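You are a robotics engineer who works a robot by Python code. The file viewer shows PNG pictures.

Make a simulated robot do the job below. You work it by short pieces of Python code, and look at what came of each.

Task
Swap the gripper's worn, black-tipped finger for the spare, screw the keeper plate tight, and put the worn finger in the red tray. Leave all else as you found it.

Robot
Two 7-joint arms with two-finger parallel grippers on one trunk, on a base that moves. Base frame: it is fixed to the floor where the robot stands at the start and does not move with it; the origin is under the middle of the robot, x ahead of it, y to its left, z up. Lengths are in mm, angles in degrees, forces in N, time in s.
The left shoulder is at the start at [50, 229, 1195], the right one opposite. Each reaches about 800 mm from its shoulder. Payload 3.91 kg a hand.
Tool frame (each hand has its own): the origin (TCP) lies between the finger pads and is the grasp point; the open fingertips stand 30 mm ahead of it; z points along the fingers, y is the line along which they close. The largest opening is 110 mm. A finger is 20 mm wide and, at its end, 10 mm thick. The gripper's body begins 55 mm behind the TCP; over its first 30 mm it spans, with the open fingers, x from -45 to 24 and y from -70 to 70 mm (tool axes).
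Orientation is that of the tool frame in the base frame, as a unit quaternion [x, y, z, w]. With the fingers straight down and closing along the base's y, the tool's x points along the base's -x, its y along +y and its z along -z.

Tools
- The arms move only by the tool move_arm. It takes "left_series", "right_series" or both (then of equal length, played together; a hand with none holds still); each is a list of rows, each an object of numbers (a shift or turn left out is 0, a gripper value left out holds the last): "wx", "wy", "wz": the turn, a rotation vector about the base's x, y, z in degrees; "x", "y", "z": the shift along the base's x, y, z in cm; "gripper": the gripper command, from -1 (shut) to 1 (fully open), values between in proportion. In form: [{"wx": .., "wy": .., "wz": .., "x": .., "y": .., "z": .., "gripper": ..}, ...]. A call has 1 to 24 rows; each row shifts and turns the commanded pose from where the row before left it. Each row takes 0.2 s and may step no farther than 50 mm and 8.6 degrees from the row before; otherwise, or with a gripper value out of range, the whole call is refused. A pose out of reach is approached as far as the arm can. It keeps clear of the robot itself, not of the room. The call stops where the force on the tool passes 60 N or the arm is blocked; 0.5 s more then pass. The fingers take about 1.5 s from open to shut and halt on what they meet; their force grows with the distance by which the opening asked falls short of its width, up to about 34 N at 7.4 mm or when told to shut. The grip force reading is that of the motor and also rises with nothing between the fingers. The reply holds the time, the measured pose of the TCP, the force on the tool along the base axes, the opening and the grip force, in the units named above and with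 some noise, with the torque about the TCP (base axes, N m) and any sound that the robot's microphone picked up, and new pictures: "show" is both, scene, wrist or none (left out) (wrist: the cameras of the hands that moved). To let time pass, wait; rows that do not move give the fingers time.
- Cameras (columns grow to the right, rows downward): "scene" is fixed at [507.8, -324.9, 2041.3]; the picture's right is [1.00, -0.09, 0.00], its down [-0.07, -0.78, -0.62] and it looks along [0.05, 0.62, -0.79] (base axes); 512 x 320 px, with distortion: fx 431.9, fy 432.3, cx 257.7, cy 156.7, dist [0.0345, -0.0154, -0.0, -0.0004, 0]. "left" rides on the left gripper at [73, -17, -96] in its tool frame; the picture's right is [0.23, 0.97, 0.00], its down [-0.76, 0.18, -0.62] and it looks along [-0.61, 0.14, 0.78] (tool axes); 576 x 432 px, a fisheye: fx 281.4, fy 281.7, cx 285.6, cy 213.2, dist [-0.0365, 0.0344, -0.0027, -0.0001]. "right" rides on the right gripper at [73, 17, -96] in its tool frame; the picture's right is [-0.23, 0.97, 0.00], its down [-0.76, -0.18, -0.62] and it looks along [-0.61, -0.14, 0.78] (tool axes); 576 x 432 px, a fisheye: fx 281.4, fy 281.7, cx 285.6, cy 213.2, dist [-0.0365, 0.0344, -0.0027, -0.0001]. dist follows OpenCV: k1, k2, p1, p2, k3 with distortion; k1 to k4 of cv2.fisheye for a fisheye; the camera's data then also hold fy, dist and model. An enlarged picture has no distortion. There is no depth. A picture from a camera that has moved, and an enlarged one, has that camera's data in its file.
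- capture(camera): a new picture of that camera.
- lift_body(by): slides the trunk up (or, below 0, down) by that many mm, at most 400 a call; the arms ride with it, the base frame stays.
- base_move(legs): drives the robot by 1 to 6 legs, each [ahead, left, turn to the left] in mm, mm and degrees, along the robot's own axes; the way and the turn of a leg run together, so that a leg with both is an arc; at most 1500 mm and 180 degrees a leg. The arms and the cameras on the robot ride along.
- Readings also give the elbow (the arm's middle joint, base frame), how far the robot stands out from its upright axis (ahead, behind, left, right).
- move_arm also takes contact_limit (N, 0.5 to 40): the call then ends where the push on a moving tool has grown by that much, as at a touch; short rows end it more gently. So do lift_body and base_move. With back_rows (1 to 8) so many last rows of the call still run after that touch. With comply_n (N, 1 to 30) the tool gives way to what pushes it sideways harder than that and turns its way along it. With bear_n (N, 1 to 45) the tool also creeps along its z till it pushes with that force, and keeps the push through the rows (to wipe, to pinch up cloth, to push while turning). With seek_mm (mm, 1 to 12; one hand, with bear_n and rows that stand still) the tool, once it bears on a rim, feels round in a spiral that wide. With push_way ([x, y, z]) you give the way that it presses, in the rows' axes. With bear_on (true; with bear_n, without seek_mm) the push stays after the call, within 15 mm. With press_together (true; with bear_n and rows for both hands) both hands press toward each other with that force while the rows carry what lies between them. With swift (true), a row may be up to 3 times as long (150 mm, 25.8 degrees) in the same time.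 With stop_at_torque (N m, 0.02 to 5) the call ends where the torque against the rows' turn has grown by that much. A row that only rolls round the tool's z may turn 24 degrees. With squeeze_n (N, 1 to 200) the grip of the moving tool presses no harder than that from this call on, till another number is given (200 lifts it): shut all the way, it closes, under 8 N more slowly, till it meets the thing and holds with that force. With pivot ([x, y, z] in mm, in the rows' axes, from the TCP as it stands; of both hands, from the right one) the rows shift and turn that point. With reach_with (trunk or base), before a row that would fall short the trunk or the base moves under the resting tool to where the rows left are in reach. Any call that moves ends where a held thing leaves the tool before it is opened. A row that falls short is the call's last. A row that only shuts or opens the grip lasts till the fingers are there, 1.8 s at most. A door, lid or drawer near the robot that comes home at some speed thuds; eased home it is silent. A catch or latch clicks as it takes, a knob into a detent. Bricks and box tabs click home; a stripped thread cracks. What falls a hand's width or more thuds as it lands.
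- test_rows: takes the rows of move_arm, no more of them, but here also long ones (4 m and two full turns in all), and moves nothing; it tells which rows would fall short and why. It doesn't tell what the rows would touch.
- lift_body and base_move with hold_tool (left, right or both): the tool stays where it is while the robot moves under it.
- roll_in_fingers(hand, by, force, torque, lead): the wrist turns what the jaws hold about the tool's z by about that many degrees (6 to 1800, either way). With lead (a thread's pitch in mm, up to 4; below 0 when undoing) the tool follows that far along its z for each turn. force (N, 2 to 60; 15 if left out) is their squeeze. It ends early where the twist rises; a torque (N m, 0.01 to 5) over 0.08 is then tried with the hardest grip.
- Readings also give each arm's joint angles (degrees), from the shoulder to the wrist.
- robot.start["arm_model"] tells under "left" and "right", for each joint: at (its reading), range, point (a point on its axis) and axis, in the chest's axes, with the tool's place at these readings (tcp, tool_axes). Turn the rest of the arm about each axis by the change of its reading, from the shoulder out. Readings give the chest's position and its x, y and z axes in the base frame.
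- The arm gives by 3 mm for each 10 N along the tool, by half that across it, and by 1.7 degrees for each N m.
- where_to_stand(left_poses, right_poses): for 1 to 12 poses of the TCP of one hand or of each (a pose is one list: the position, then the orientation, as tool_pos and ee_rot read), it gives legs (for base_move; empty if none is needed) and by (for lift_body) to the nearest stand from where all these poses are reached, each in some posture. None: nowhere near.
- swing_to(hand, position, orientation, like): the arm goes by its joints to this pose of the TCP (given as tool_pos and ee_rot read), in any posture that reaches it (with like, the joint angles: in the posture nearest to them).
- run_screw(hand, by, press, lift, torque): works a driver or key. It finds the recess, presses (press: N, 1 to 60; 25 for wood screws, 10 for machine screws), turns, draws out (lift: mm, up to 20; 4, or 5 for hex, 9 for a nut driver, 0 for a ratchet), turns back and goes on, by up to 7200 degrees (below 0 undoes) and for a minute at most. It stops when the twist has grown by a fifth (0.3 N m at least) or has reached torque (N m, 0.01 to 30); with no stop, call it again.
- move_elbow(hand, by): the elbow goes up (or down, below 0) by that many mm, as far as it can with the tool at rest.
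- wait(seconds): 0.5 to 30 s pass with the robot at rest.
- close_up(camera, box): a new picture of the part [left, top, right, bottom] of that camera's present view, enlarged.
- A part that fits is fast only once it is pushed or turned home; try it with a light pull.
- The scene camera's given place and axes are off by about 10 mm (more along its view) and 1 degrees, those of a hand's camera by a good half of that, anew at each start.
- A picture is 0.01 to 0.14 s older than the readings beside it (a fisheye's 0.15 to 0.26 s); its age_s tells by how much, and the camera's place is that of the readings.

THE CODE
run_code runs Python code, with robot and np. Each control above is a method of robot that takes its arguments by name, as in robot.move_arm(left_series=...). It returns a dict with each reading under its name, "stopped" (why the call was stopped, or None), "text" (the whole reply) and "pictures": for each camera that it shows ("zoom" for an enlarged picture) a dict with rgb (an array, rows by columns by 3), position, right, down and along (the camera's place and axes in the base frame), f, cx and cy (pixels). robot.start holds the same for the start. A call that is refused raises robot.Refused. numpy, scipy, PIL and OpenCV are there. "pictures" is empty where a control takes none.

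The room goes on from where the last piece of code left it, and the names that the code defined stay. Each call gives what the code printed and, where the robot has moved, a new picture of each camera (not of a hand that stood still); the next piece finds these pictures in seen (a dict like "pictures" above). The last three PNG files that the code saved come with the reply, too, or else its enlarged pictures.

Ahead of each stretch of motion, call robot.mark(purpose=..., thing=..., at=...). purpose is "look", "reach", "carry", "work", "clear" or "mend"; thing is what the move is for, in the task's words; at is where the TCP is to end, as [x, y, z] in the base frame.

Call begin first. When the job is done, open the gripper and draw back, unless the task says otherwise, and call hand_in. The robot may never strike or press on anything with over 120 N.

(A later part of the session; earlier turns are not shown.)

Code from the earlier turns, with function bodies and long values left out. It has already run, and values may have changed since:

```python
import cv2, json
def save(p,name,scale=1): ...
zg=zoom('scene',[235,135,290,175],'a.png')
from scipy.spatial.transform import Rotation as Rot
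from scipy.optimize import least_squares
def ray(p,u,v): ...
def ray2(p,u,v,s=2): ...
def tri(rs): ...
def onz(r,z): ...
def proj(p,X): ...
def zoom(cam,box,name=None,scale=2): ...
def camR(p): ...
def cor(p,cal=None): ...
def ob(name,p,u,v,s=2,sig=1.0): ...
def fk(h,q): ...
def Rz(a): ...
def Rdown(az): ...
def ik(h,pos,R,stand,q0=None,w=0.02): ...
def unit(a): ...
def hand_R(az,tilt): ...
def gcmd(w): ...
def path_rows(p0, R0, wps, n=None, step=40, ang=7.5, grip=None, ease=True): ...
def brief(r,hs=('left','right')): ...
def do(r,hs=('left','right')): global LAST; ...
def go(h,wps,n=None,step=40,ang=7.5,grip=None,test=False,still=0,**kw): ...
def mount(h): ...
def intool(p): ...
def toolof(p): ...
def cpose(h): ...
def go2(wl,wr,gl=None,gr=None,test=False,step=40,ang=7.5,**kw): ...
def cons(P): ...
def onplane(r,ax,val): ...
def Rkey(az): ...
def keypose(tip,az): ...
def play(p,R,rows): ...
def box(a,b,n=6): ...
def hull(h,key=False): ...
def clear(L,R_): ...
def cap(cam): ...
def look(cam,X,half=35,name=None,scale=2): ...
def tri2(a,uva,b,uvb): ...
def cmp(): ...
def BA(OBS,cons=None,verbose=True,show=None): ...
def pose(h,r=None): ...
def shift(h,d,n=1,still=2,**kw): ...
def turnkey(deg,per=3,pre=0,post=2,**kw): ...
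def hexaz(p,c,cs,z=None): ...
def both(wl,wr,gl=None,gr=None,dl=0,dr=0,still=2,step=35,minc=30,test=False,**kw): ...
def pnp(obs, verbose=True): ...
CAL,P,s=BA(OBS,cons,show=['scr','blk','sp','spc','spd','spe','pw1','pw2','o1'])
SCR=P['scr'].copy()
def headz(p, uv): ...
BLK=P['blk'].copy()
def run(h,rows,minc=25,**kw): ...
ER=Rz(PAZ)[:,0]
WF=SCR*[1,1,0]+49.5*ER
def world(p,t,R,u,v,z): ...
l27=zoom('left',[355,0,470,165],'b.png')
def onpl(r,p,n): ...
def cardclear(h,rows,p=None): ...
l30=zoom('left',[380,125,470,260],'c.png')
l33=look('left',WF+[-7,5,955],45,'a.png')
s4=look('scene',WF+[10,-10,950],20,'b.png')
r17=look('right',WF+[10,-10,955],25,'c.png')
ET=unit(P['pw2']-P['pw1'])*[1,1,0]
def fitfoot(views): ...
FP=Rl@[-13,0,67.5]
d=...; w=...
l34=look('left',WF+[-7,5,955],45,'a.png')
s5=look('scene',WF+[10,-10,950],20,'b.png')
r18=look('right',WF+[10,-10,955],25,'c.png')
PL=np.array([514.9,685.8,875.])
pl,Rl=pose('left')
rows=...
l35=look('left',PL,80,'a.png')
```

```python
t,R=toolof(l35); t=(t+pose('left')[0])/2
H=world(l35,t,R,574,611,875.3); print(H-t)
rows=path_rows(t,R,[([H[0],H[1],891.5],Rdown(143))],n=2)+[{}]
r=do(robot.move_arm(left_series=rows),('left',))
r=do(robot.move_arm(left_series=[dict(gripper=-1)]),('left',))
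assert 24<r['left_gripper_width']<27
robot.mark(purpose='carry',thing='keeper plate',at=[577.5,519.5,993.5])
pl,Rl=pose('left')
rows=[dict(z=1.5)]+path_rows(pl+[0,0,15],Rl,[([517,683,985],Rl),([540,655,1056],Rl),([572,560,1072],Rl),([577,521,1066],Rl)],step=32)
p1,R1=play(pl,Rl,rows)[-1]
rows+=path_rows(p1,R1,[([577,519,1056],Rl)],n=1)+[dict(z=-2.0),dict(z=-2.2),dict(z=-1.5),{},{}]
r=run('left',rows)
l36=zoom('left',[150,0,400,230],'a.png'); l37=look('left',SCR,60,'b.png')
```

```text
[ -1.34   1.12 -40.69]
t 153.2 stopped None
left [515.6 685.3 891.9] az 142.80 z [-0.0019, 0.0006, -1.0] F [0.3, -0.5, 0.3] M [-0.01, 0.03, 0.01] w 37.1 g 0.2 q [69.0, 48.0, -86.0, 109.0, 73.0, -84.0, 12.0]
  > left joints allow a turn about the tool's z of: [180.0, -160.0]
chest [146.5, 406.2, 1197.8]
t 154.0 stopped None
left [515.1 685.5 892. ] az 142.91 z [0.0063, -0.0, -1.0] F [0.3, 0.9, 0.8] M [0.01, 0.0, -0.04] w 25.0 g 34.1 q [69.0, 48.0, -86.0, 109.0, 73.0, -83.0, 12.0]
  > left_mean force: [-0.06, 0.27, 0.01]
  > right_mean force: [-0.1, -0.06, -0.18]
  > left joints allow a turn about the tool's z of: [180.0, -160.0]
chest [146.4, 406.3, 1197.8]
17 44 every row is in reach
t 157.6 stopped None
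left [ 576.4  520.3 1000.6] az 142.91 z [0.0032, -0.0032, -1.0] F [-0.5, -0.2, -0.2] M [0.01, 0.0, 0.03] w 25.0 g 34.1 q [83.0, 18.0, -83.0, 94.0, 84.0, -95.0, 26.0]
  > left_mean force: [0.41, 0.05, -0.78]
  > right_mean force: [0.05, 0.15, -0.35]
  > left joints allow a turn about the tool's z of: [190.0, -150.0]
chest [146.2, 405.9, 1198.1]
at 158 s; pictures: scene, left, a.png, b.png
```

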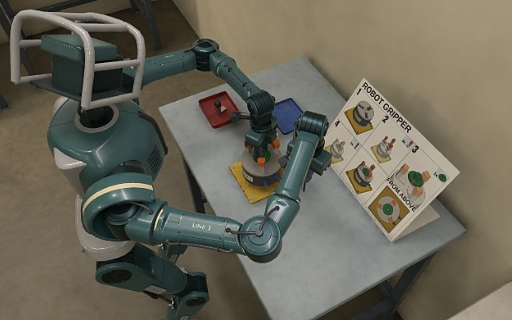

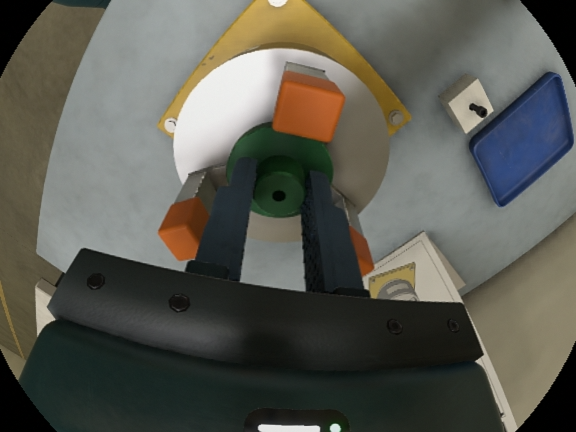

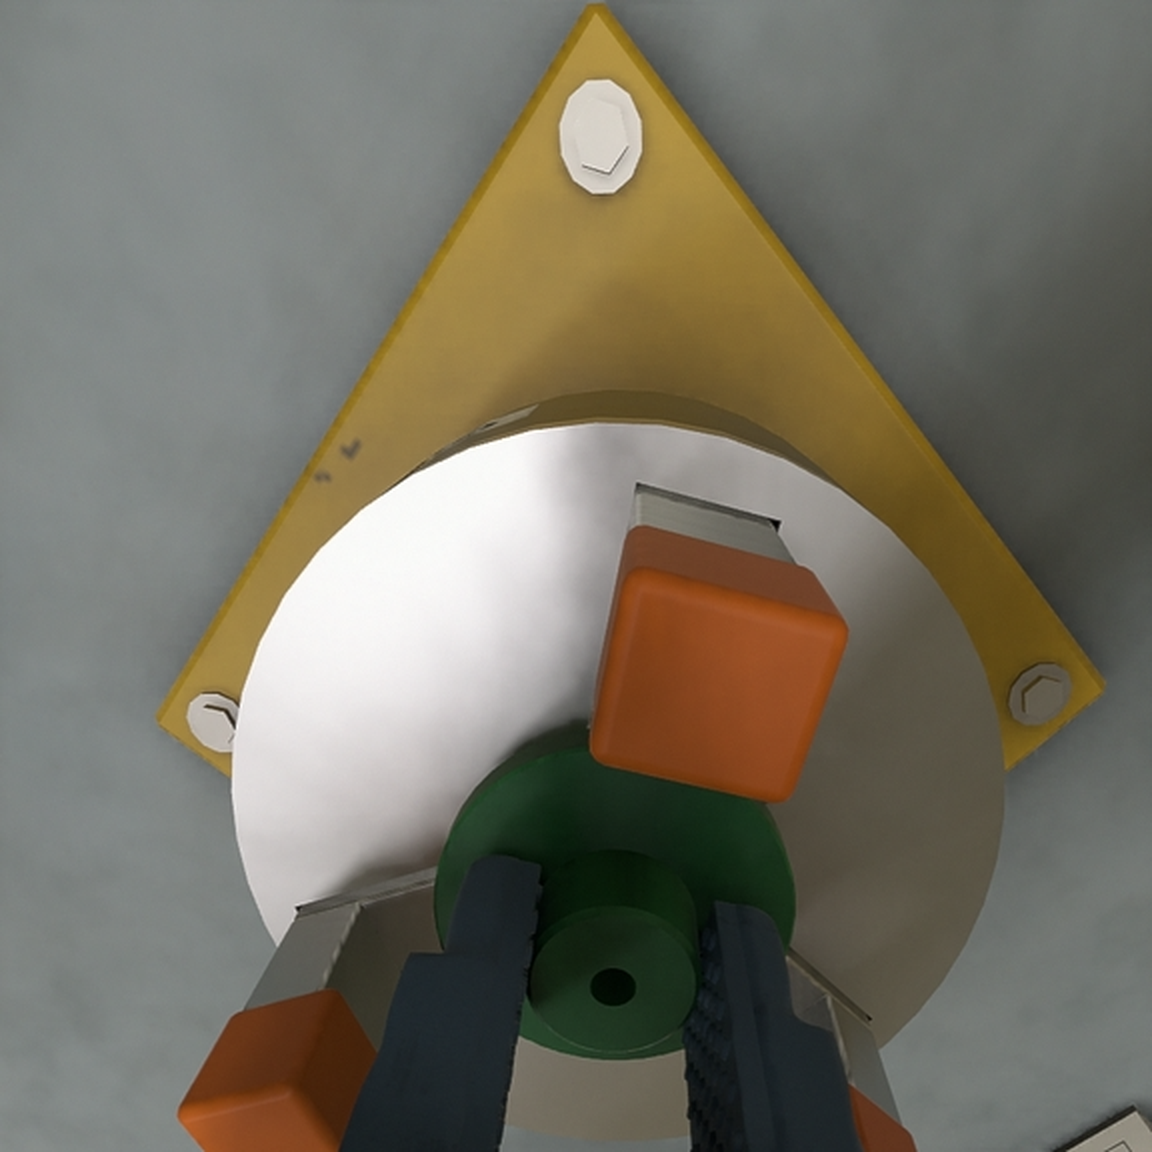

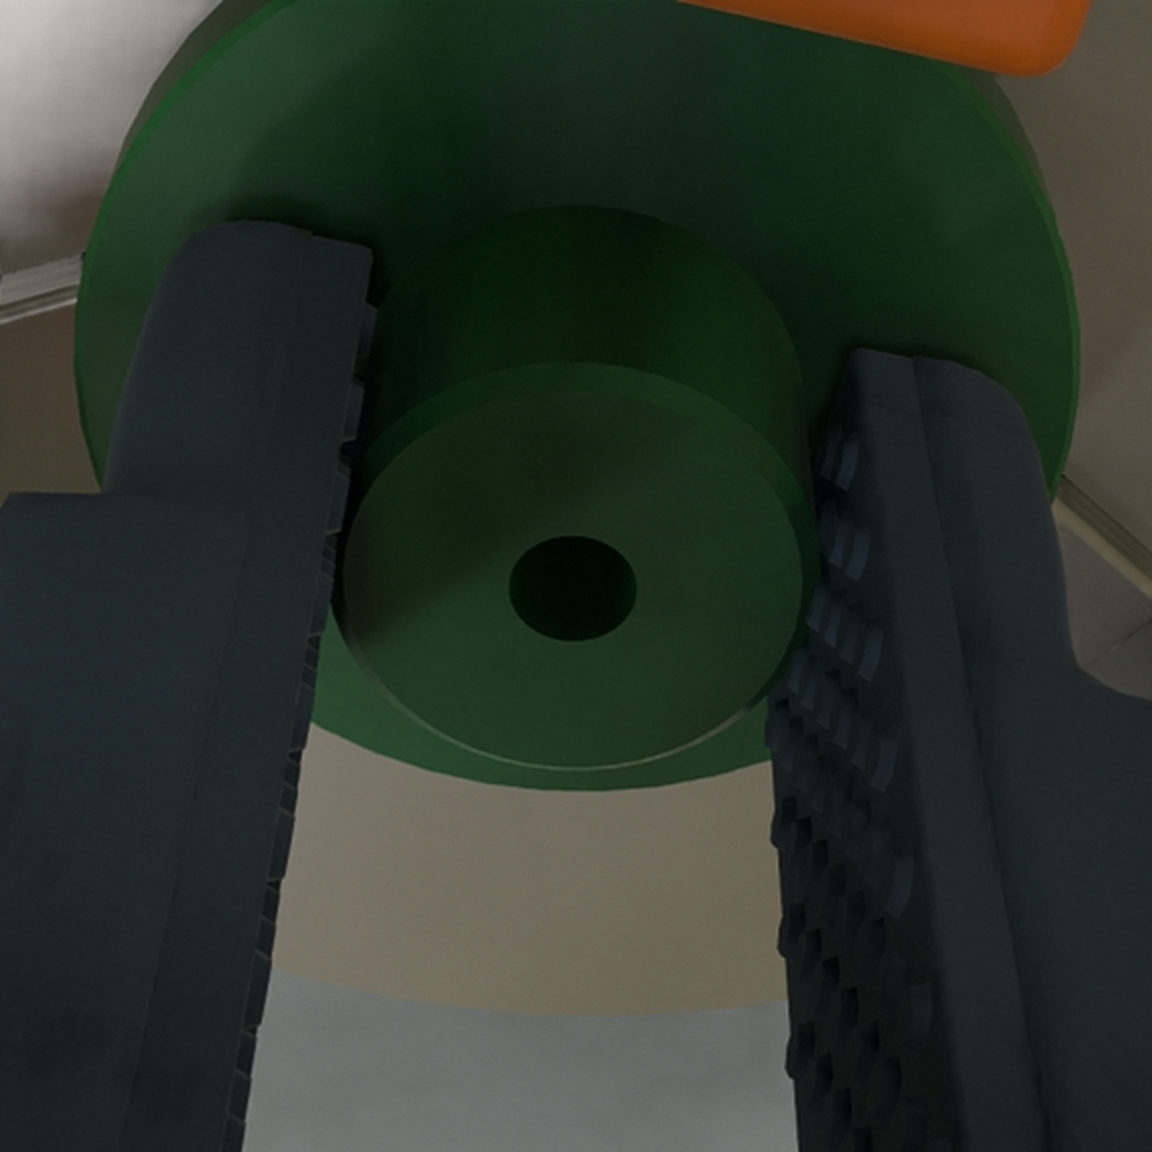

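```python
t,R=pnp([('b1',l36,601,136),('b2',l36,212,722),('b4',l36,1042,694),('m2',l36,351,448),('pw1',l36,636,482),('pw2',l36,782,520),('pa1',l36,294,908),('pb2',l36,873,1019)])
Ht=onz(ray2(cor(intool(l37)),573,588),16.3); H=t+R@Ht; print(Ht,H,R[:,2].tolist())
AX=np.array([577.55,519.53]); d=AX-(H+R[:,2]*12)[:2]; print(d)
rows=[dict(x=d[0]/20,y=d[1]/20,z=-0.25)]*2+[{}]*2
r=do(robot.move_arm(left_series=rows),('left',))
l38=zoom('left',[150,0,400,230],'a.png'); s7=zoom('scene',[235,135,290,175],'b.png'); r20=look('right',SCR+[0,0,5],30,'c.png')
```

```text
pnp left [577.32 519.74 999.3 ] d [ 0.02 -0.04 -0.01  0.32  0.34 -0.33] res [0.65 1.33 1.16 0.92 0.54 0.44 0.68 0.2 ] vs reading [ 0.92 -0.56 -1.3 ]
[-0.1  -0.07 16.3 ] [577.42 519.54 983.  ] [0.004118895345626539, -0.005739778030306152, -0.9999750445132591]
[0.08 0.06]
t 158.5 stopped None
left [576.3 519.6 993.8] az 142.91 z [0.0032, -0.0032, -1.0] F [0.5, 0.1, -1.1] M [-0.01, 0.04, 0.01] w 25.0 g 33.8 q [83.0, 18.0, -84.0, 94.0, 83.0, -94.0, 26.0]
  > left_mean force: [0.36, -0.08, -0.9]
  > right_mean force: [-0.05, 0.38, -0.45]
  > left joints allow a turn about the tool's z of: [190.0, -150.0]
chest [146.2, 405.9, 1198.1]
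at 159 s; pictures: scene, left, a.png, b.png, c.png
```

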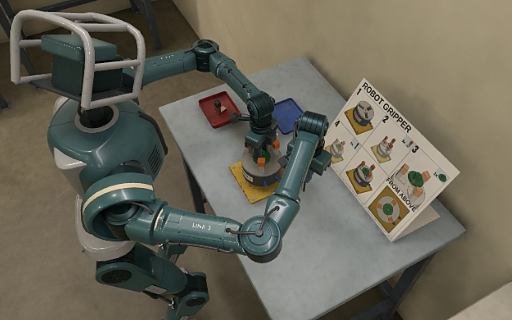

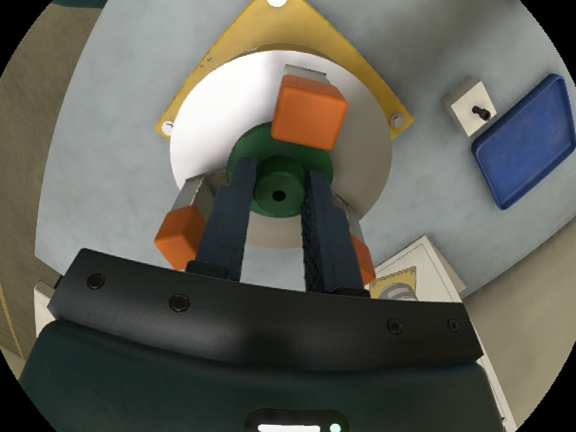

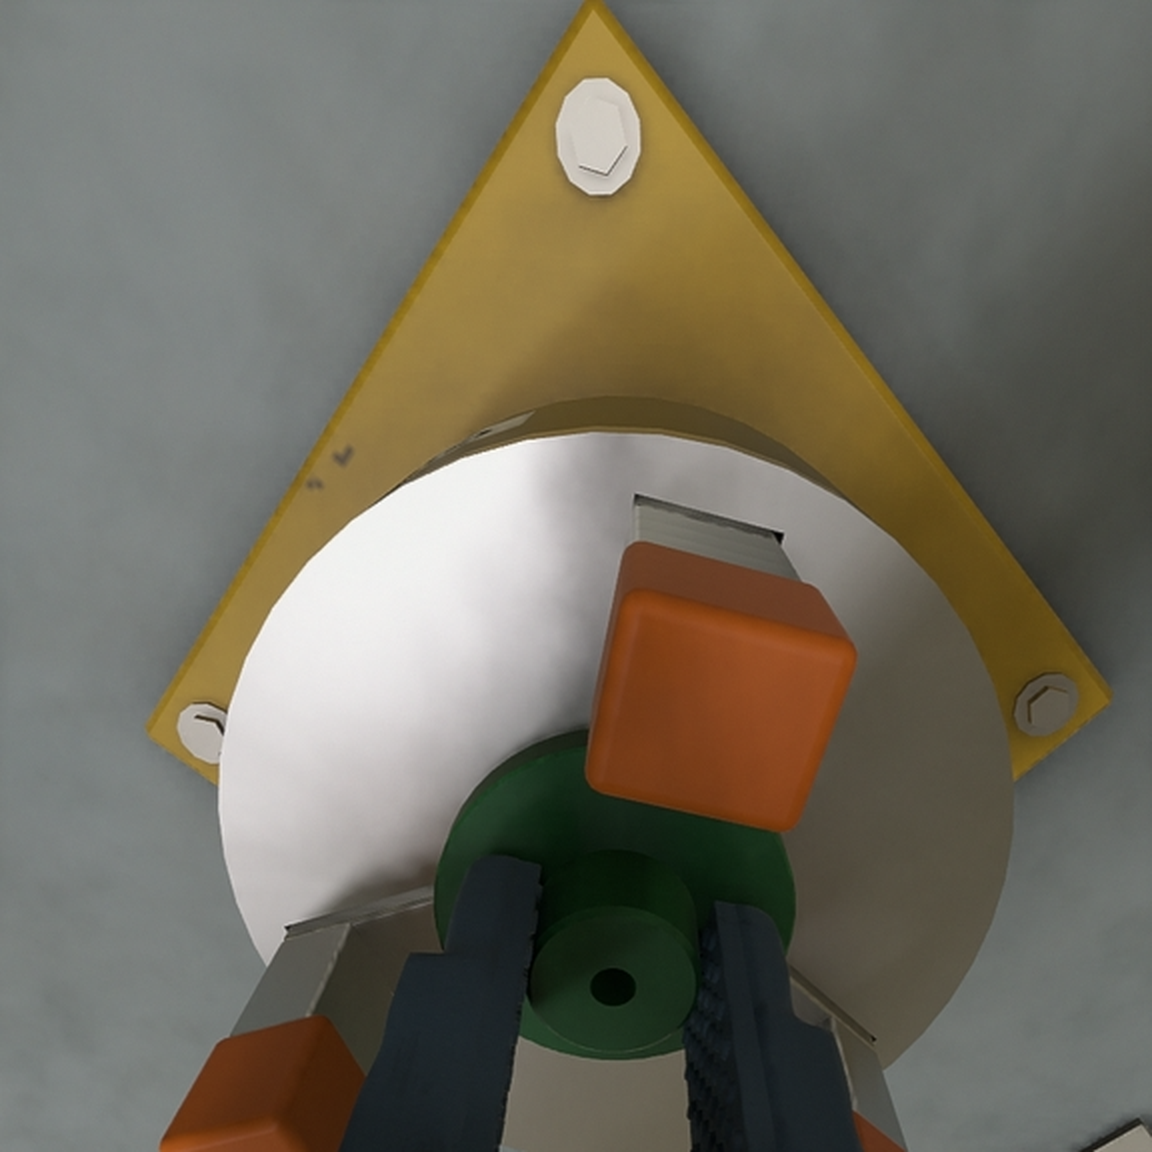

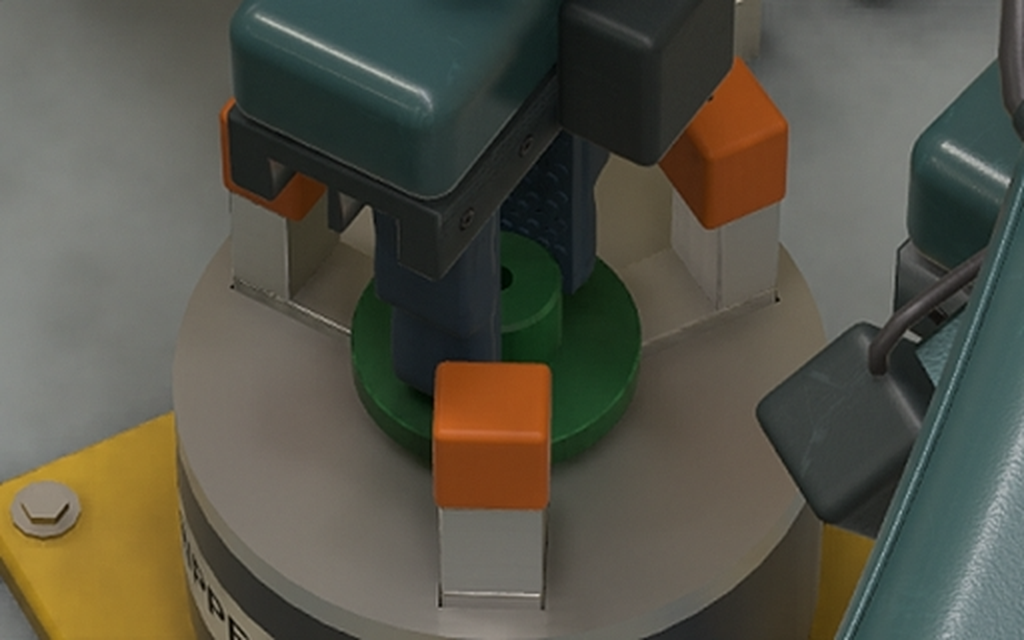

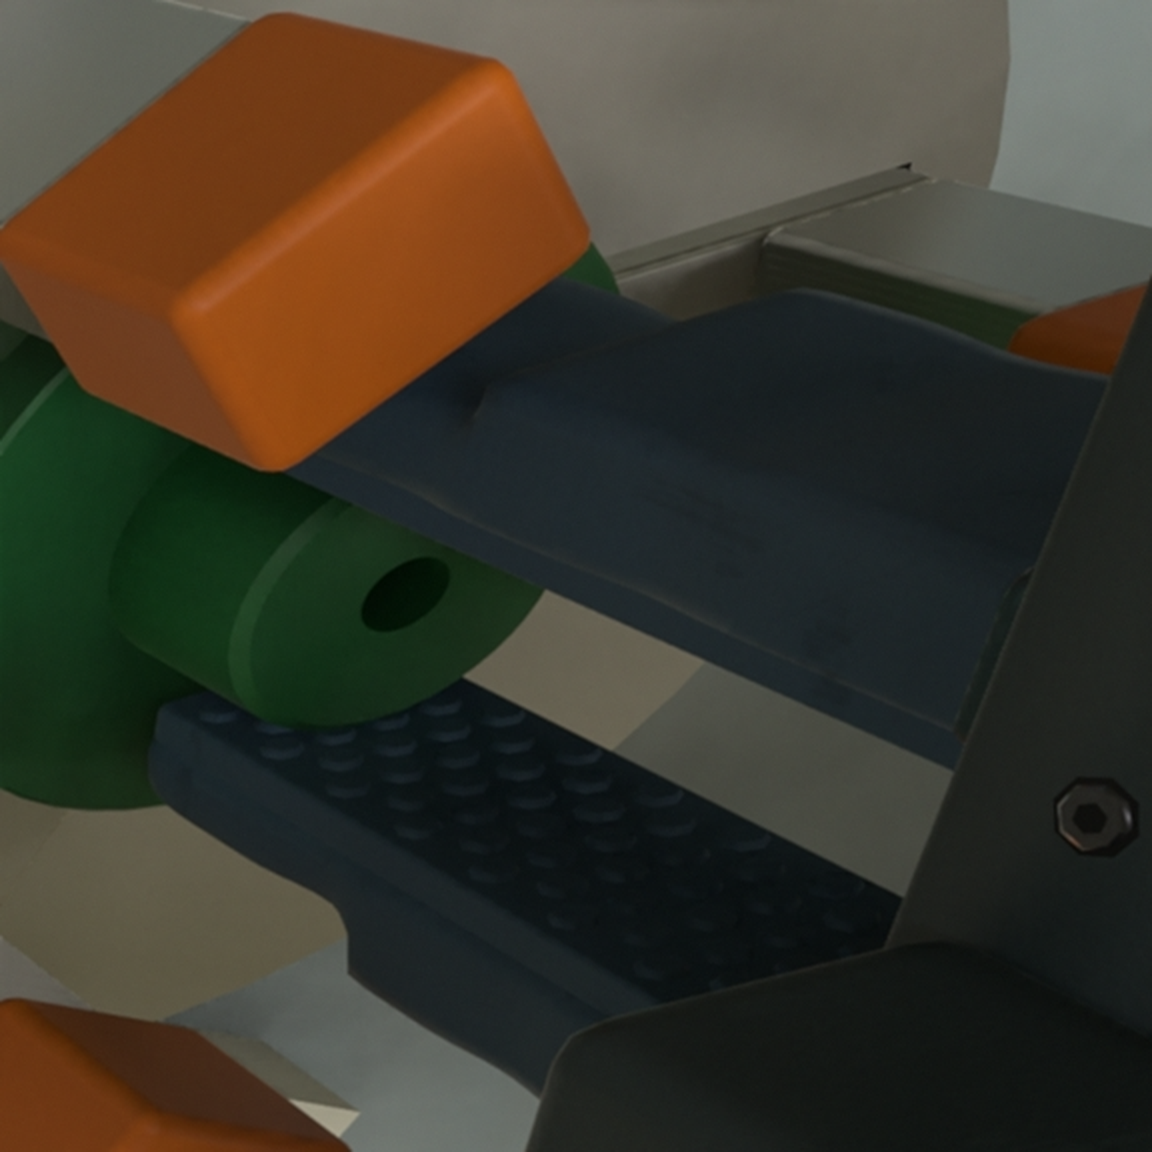

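```python
t,R=pnp([('b1',l38,598,136),('b4',l38,1049,705),('m2',l38,344,456),('pw1',l38,635,493),('pw2',l38,785,532),('pa1',l38,283,927),('pb2',l38,876,1040)])
print(t+R@Ht)
def green(p): a=p['rgb'].astype(float); return (a[...,1]-(a[...,0]+a[...,2])/2)/(a.sum(2)/3+5)
def edges(p,rows):
    g=cv2.resize(green(p),None,fx=8,fy=1,interpolation=cv2.INTER_CUBIC)
    return np.array([[np.where(g[y,1200:2800]>.25)[0][k]/8+150 for k in (0,-1)] for y in rows])
ys=[150,160,172,185,200,210,220]; print((edges(s7,ys)-edges(zg,ys))*2)
a,_=tri2(s7,(502,280),r20,(393,599)); b,e=tri2(s7,(496.5,278),r20,(405,594.5)); print(b-a,_,e)
o,dd=ray2(cor(intool(l38)),612,987); lr=(t+R@o,R@dd)
q=cor(s7); off=P['scr']-onz(ray2(q,500,262),P['scr'][2]); sr=ray2(q,496.5,278); print(off,tri([lr,(sr[0]+off,sr[1])]))
```

```text
pnp left [576.79 520.09 993.64] d [-0.02  0.01  0.04  1.13  0.24 -0.79] res [0.43 0.64 1.04 0.08 0.6  0.76 0.91] vs reading [ 0.49  0.49 -0.16]
[576.89 519.9  977.34]
[[-5.75 -5.25]
 [-5.25 -5.25]
 [-4.25 -6.  ]
 [-4.5  -5.  ]
 [-4.5  -4.25]
 [-4.25 -5.  ]
 [-3.5  -6.75]]
[-0.98  1.28 -0.84] [0.76, 0.76] [0.77, 0.77]
[ 0.08 -0.    0.  ] (array([576.69, 519.83, 977.65]), [0.08, 0.08])
at 159 s; pictures: none, as the robot has not moved
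```

```python
r=do(robot.move_arm(left_series=[dict(x=0.085,y=-0.045),{}]+[dict(z=-0.05)]*6,contact_limit=3),('left',))
l38=zoom('left',[150,0,400,230],'a.png'); s7=zoom('scene',[235,135,290,175],'b.png'); r20=look('right',SCR+[0,0,5],30,'c.png')
print(((edges(s7,ys)-edges(zg,ys))*2).mean(0))
```

```text
t 160.3 stopped stopped in row 7 (left hand): the force on the tool changed by as much as was asked; the commanded pose now lies on the row's line, as far along as the tool got
left [577.  519.8 993.6] az 142.91 z [0.0032, -0.0032, -1.0] F [0.1, -0.4, 0.3] M [0.0, -0.04, 0.03] w 25.0 g 34.0 q [83.0, 18.0, -84.0, 94.0, 83.0, -94.0, 26.0]
  > left joints allow a turn about the tool's z of: [190.0, -150.0]
chest [146.1, 405.9, 1198.1]
[0.61 0.  ]
at 160 s; pictures: scene, a.png, b.png, c.png
```

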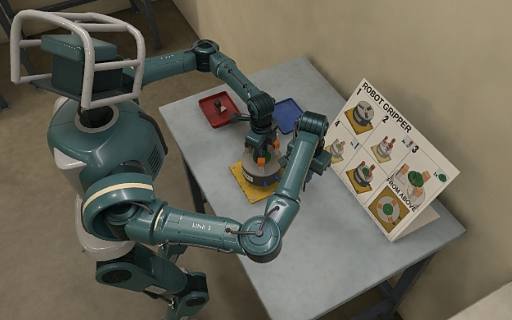

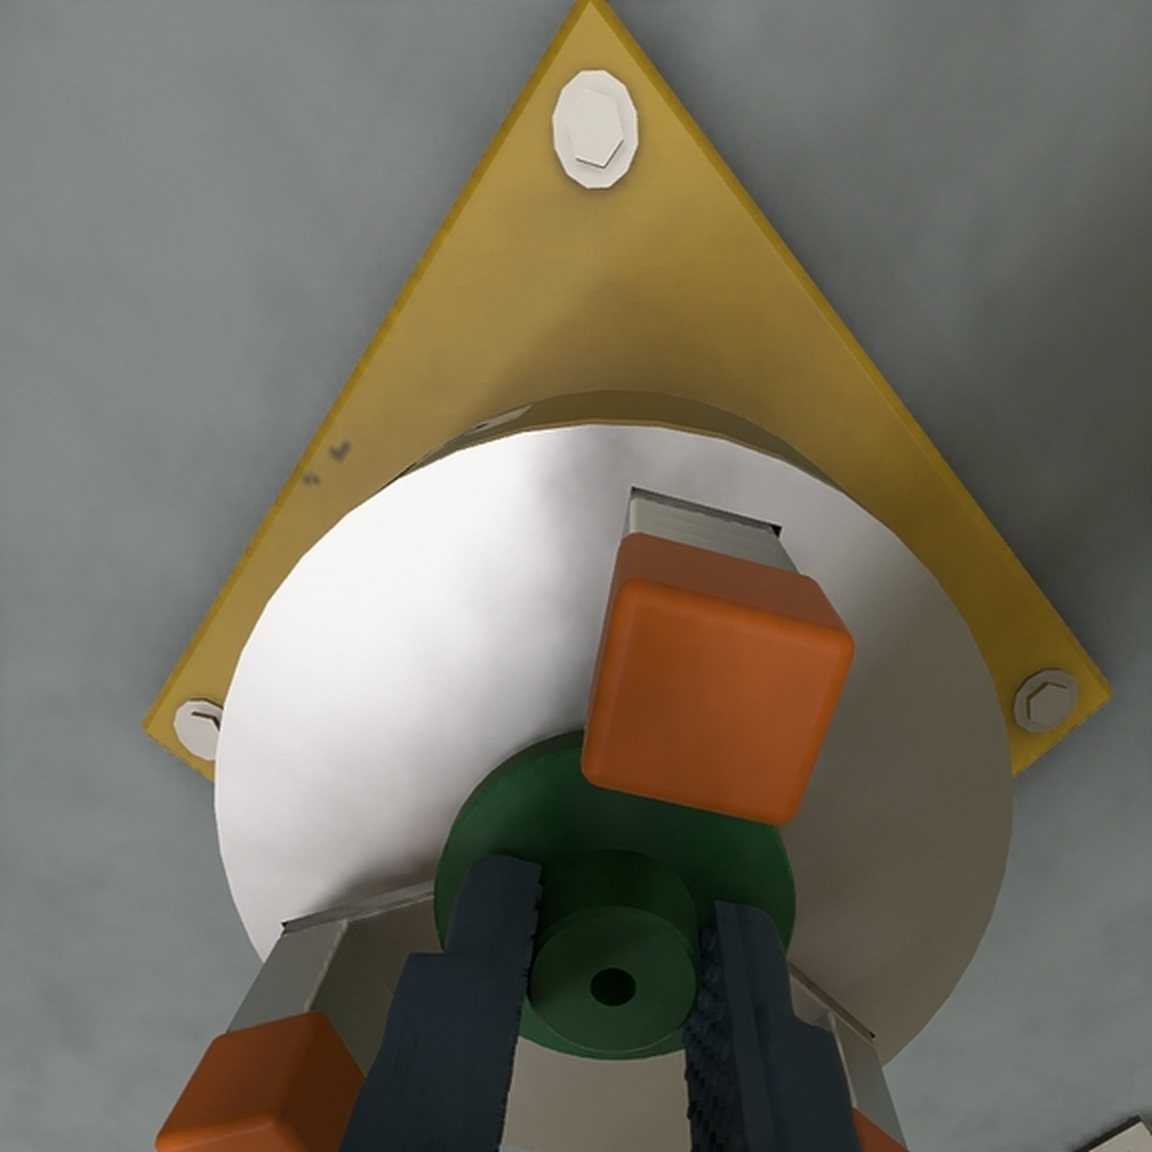

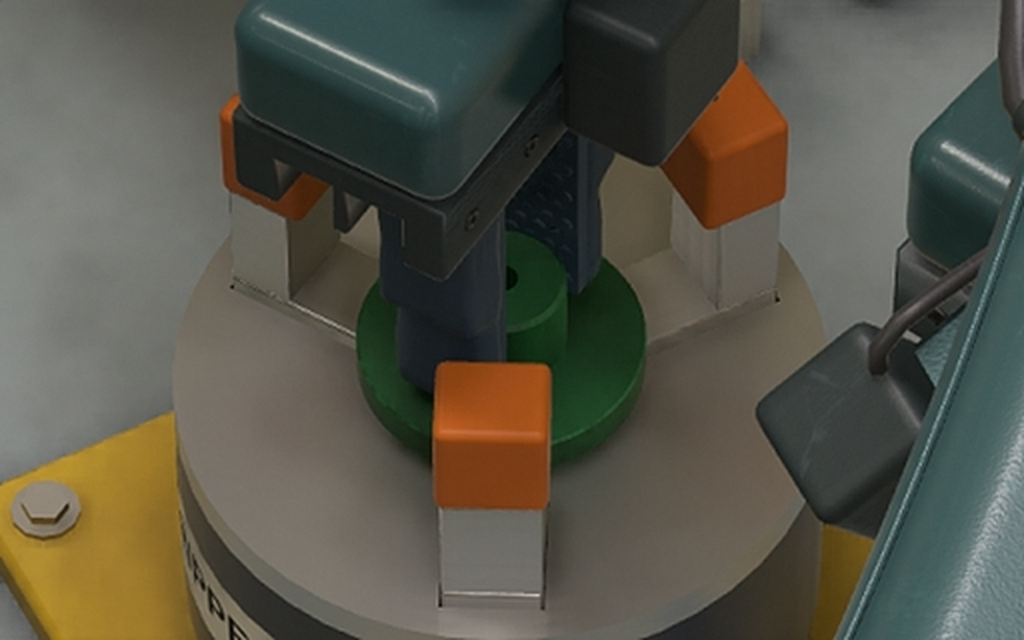

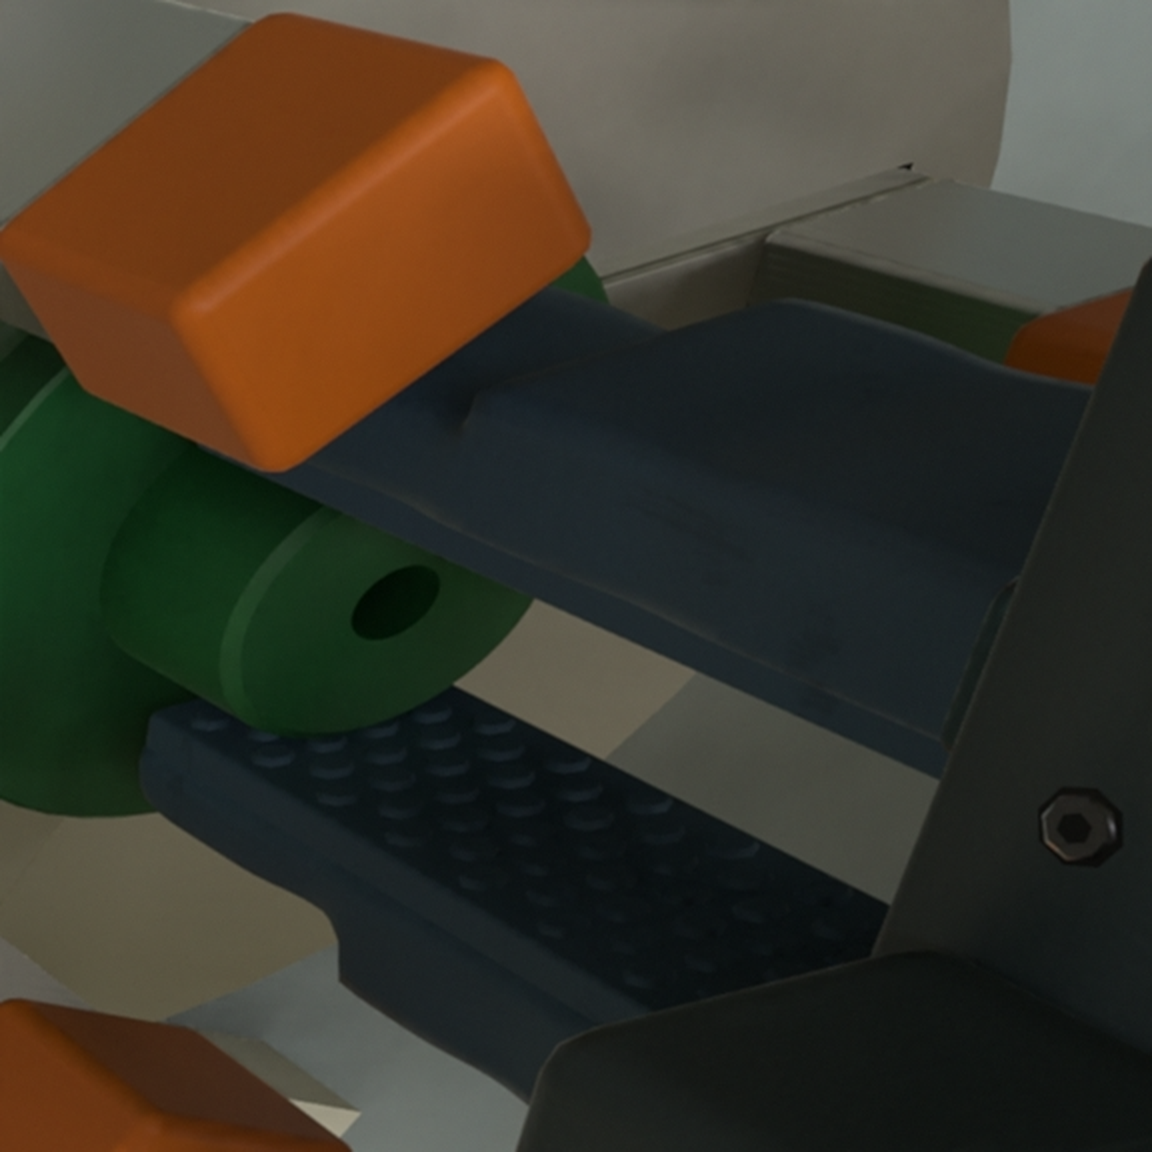

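```python
robot.mark(purpose='clear',thing='keeper plate',at=[577.5,519.5,1045])
r=do(robot.move_arm(left_series=[dict(gripper=gcmd(35))]),('left',))
def wray(p,T,u,v): o,d=ray2(cor(intool(p)),u,v); return (T[0]+T[1]@o,T[1]@d)
Ta=pnp([('bc4',l30,517,190),('bc1',l30,764,397),('bc2',l30,446,659),('bc3',l30,202,489)])
Tb=pnp([('bc1',l27,398,989),('bc2',l27,559,858),('bc3',l27,638,979),('bc4',l27,481,1093),('b4',l27,184,1062)])
print(tri([wray(l30,Ta,556,545),wray(l27,Tb,559,1008)]),BLK)
s7=zoom('scene',[235,135,290,175],'b.png'); r20=look('right',SCR+[0,0,5],30,'c.png'); print(((edges(s7,ys)-edges(zg,ys))*2).mean(0))
```

```text
t 160.9 stopped None
left [577.  519.8 993.5] az 142.91 z [0.0038, -0.0013, -1.0] F [-0.6, 0.2, -0.2] M [0.0, 0.01, -0.01] w 35.0 g 0.1 q [83.0, 18.0, -84.0, 94.0, 83.0, -94.0, 26.0]
  > left_mean force: [0.09, -0.36, 0.27]
  > right_mean force: [-0.06, 0.15, -0.44]
  > left joints allow a turn about the tool's z of: [190.0, -150.0]
chest [146.2, 405.9, 1198.1]
pnp left [706.54 771.61 958.92] d [ 0.   -0.02  0.    1.48 -1.34 -1.19] res [0.62 0.43 0.28 0.39] vs reading [129.54 251.81 -34.58]
pnp left [ 538.42  550.71 1046.29] d [-0.01 -0.01  0.    0.97 -0.69  0.99] res [1.08 0.39 0.1  0.19 1.12] vs reading [-38.58  30.91  52.79]
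(array([623.61, 691.75, 890.32]), [0.19, 0.19]) [624.31 691.15 871.62]
[18.82  0.  ]
at 161 s; pictures: scene, left, b.png, c.png
```

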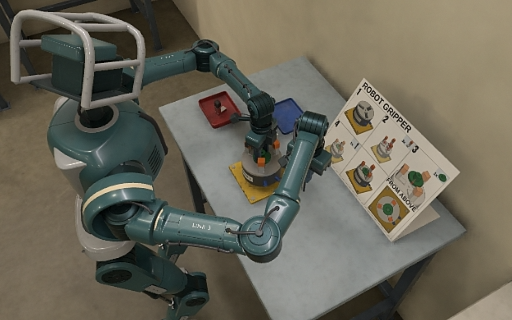

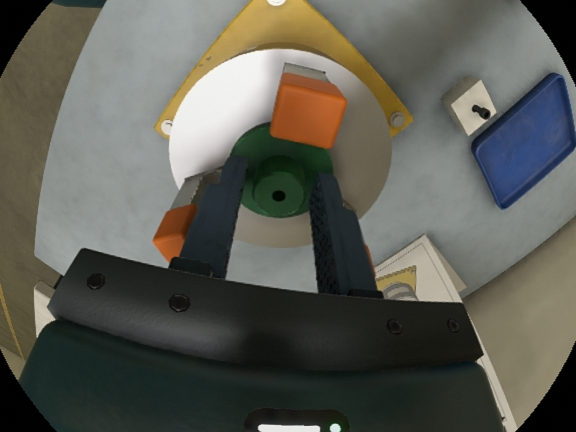

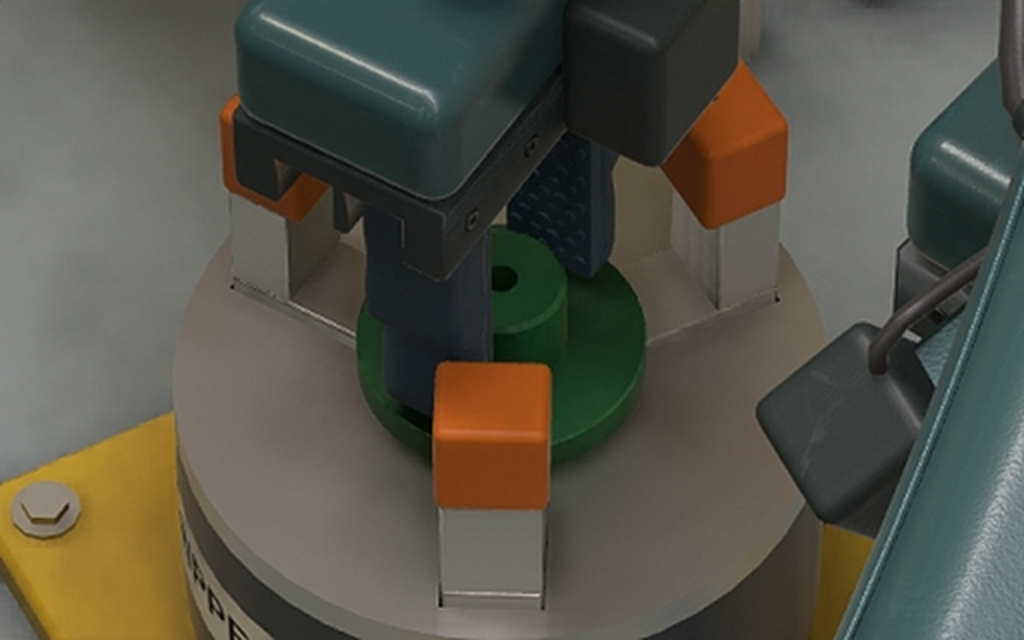

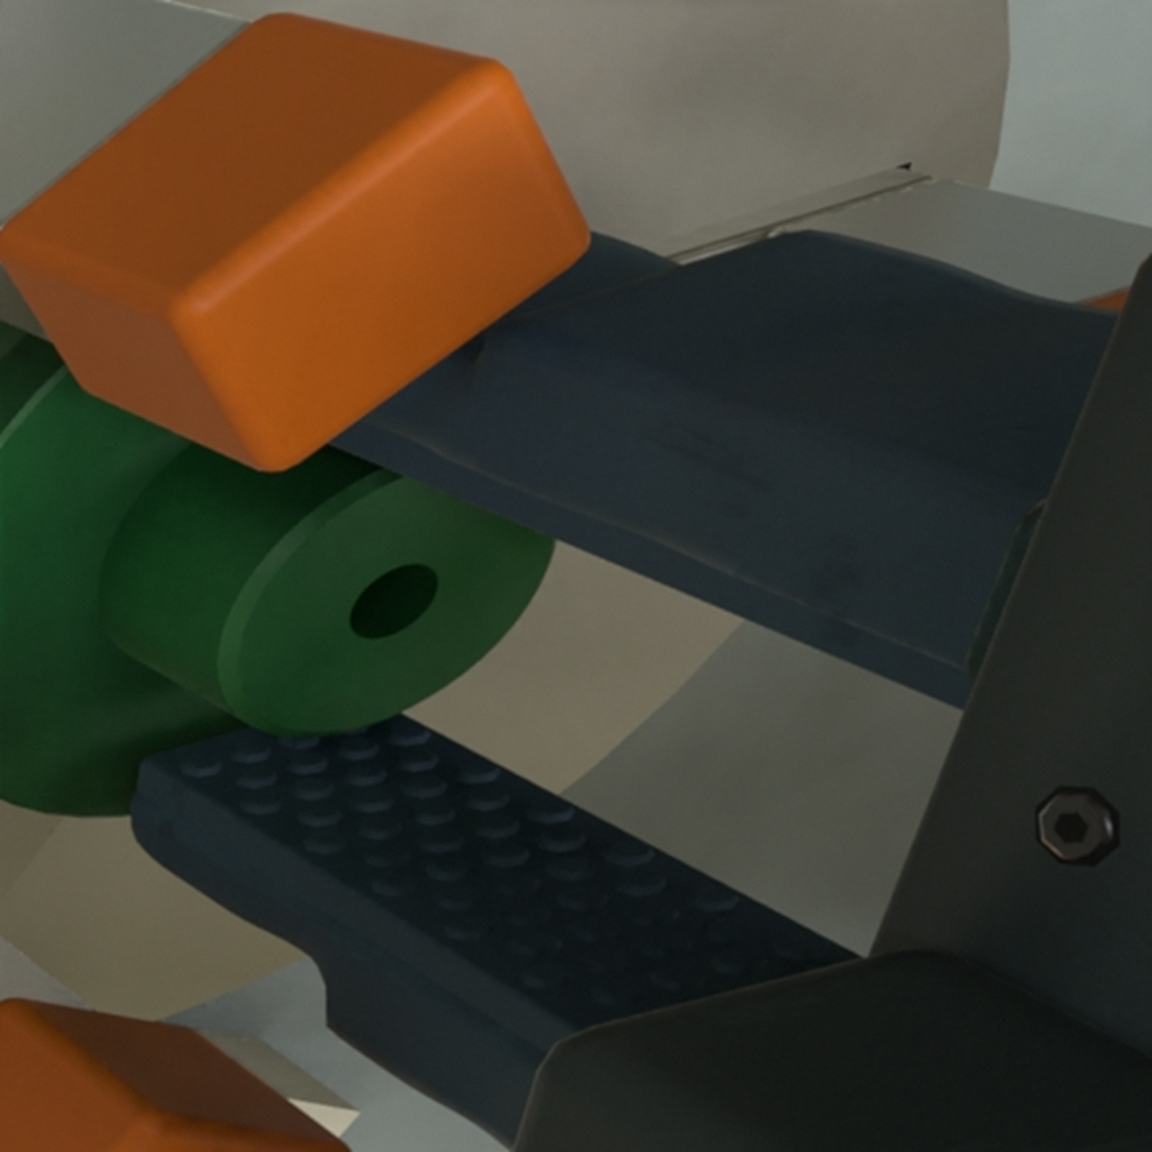

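```python
SH=np.array([623.6,691.75,890.3])
robot.mark(purpose='reach',thing='keeper plate screw',at=(SH+[0,0,24.7]).tolist())
pl,Rl=pose('left')
rows=[dict(z=1.5),dict(z=2.2),dict(z=1.5)]+path_rows(pl+[0,0,52],Rl,[([590,570,1052],Rdown(158)),([615,660,1028],Rdown(185)),(SH+[-1,-2,90],Rdown(198)),(SH+[0,-.5,38],Rdown(200))],step=32,grip=22)+[{}]*2
r=run('left',rows)
l39=look('left',BLK+[0,0,15],65,'a.png'); s8=zoom('scene',[235,135,290,175],'b.png')
```

```text
15 45 every row is in reach
t 164.1 stopped None
left [622.  689.9 929. ] az 199.81 z [0.003, -0.0056, -1.0] F [0.1, -0.2, -0.1] M [-0.01, -0.03, -0.01] w 21.7 g 0.1 q [75.0, 34.0, -82.0, 83.0, 78.0, -88.0, 55.0]
  > left_mean force: [0.43, 0.13, -0.19]
  > right_mean force: [-0.64, -0.29, -0.3]
  > left joints allow a turn about the tool's z of: [220.0, -120.0]
chest [146.1, 405.8, 1198.4]
at 164 s; pictures: scene, left, a.png, b.png
```

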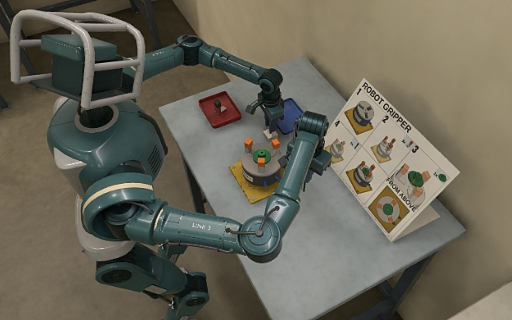

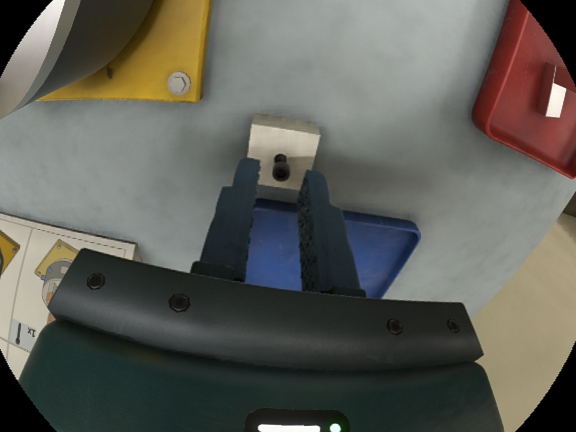

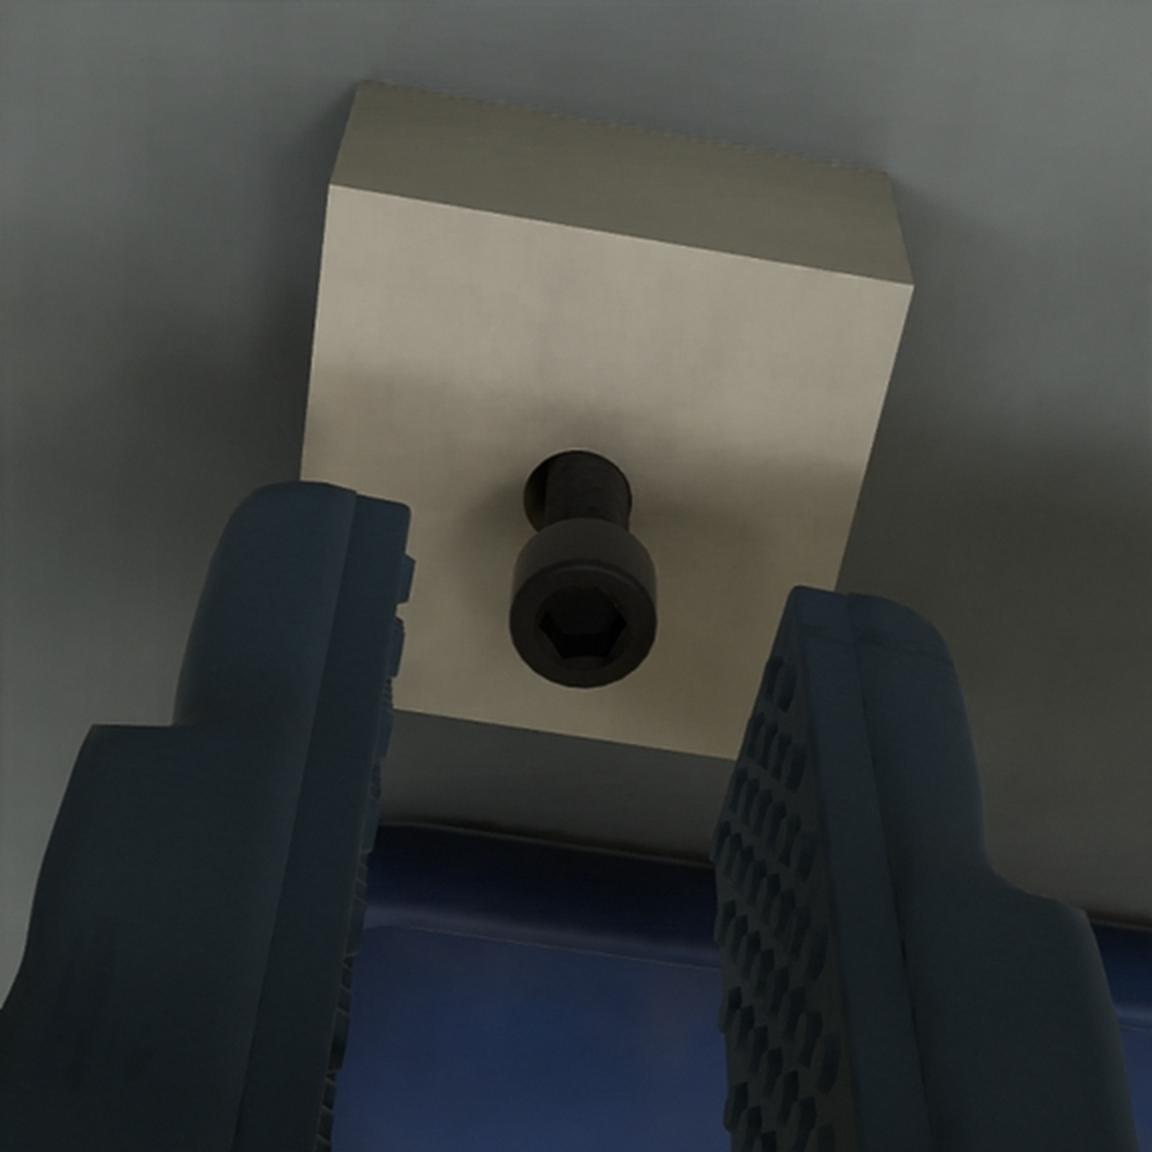

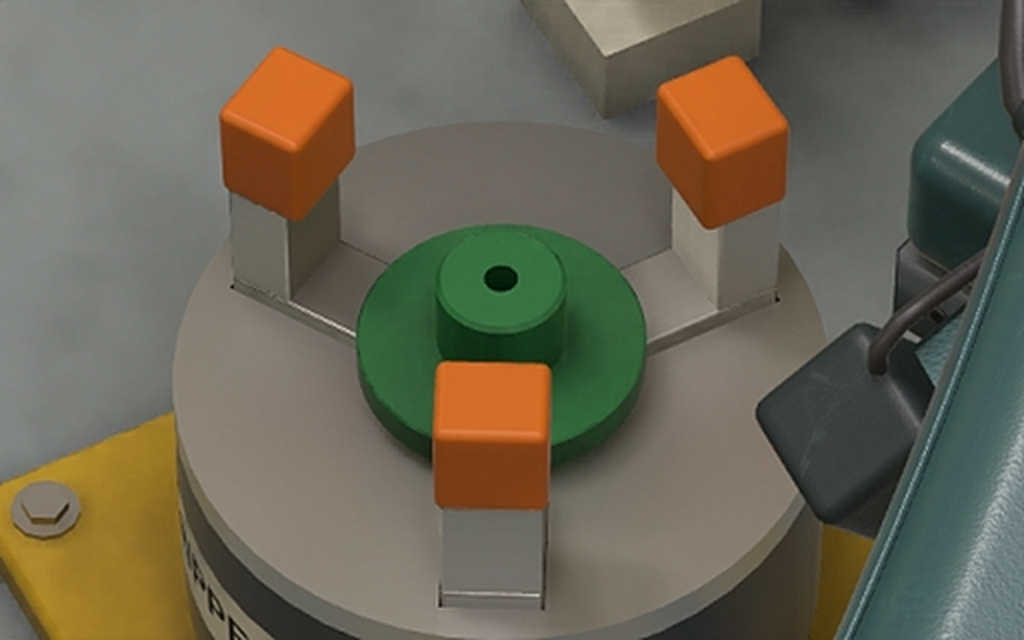

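```python
t,R=pnp([('bc1',l39,330,184),('bc2',l39,914,286),('blk',l39,578,499),(SH,l39,583,629)])
print(SH-t, (edges(s8,ys)-edges(zg,ys)).mean(0)*2)
rows=path_rows(t,R,[(SH+[0,0,24.9],Rdown(200))],n=3)+[{}]*2
r=do(robot.move_arm(left_series=rows),('left',))
l40=look('left',BLK+[0,0,15],65,'a.png')
```

```text
pnp left [623.16 691.07 928.02] d [-0.   -0.01 -0.    0.63  1.26 -1.65] res [0.35 0.28 0.52 0.69] vs reading [ 1.16  1.17 -0.98]
[  0.44   0.68 -37.72] [ 0.64 -0.18]
t 165.1 stopped None
left [622.9 689.9 916.2] az 200.17 z [-0.003, 0.0056, -1.0] F [0.0, 1.3, 0.3] M [0.06, 0.03, 0.02] w 21.7 g 0.2 q [75.0, 34.0, -84.0, 81.0, 78.0, -86.0, 56.0]
  > left_mean force: [-0.11, -0.09, -0.36]
  > right_mean force: [-0.56, 0.1, -0.13]
  > left joints allow a turn about the tool's z of: [220.0, -120.0]
chest [145.7, 406.9, 1197.6]
at 165 s; pictures: scene, left, a.png
```

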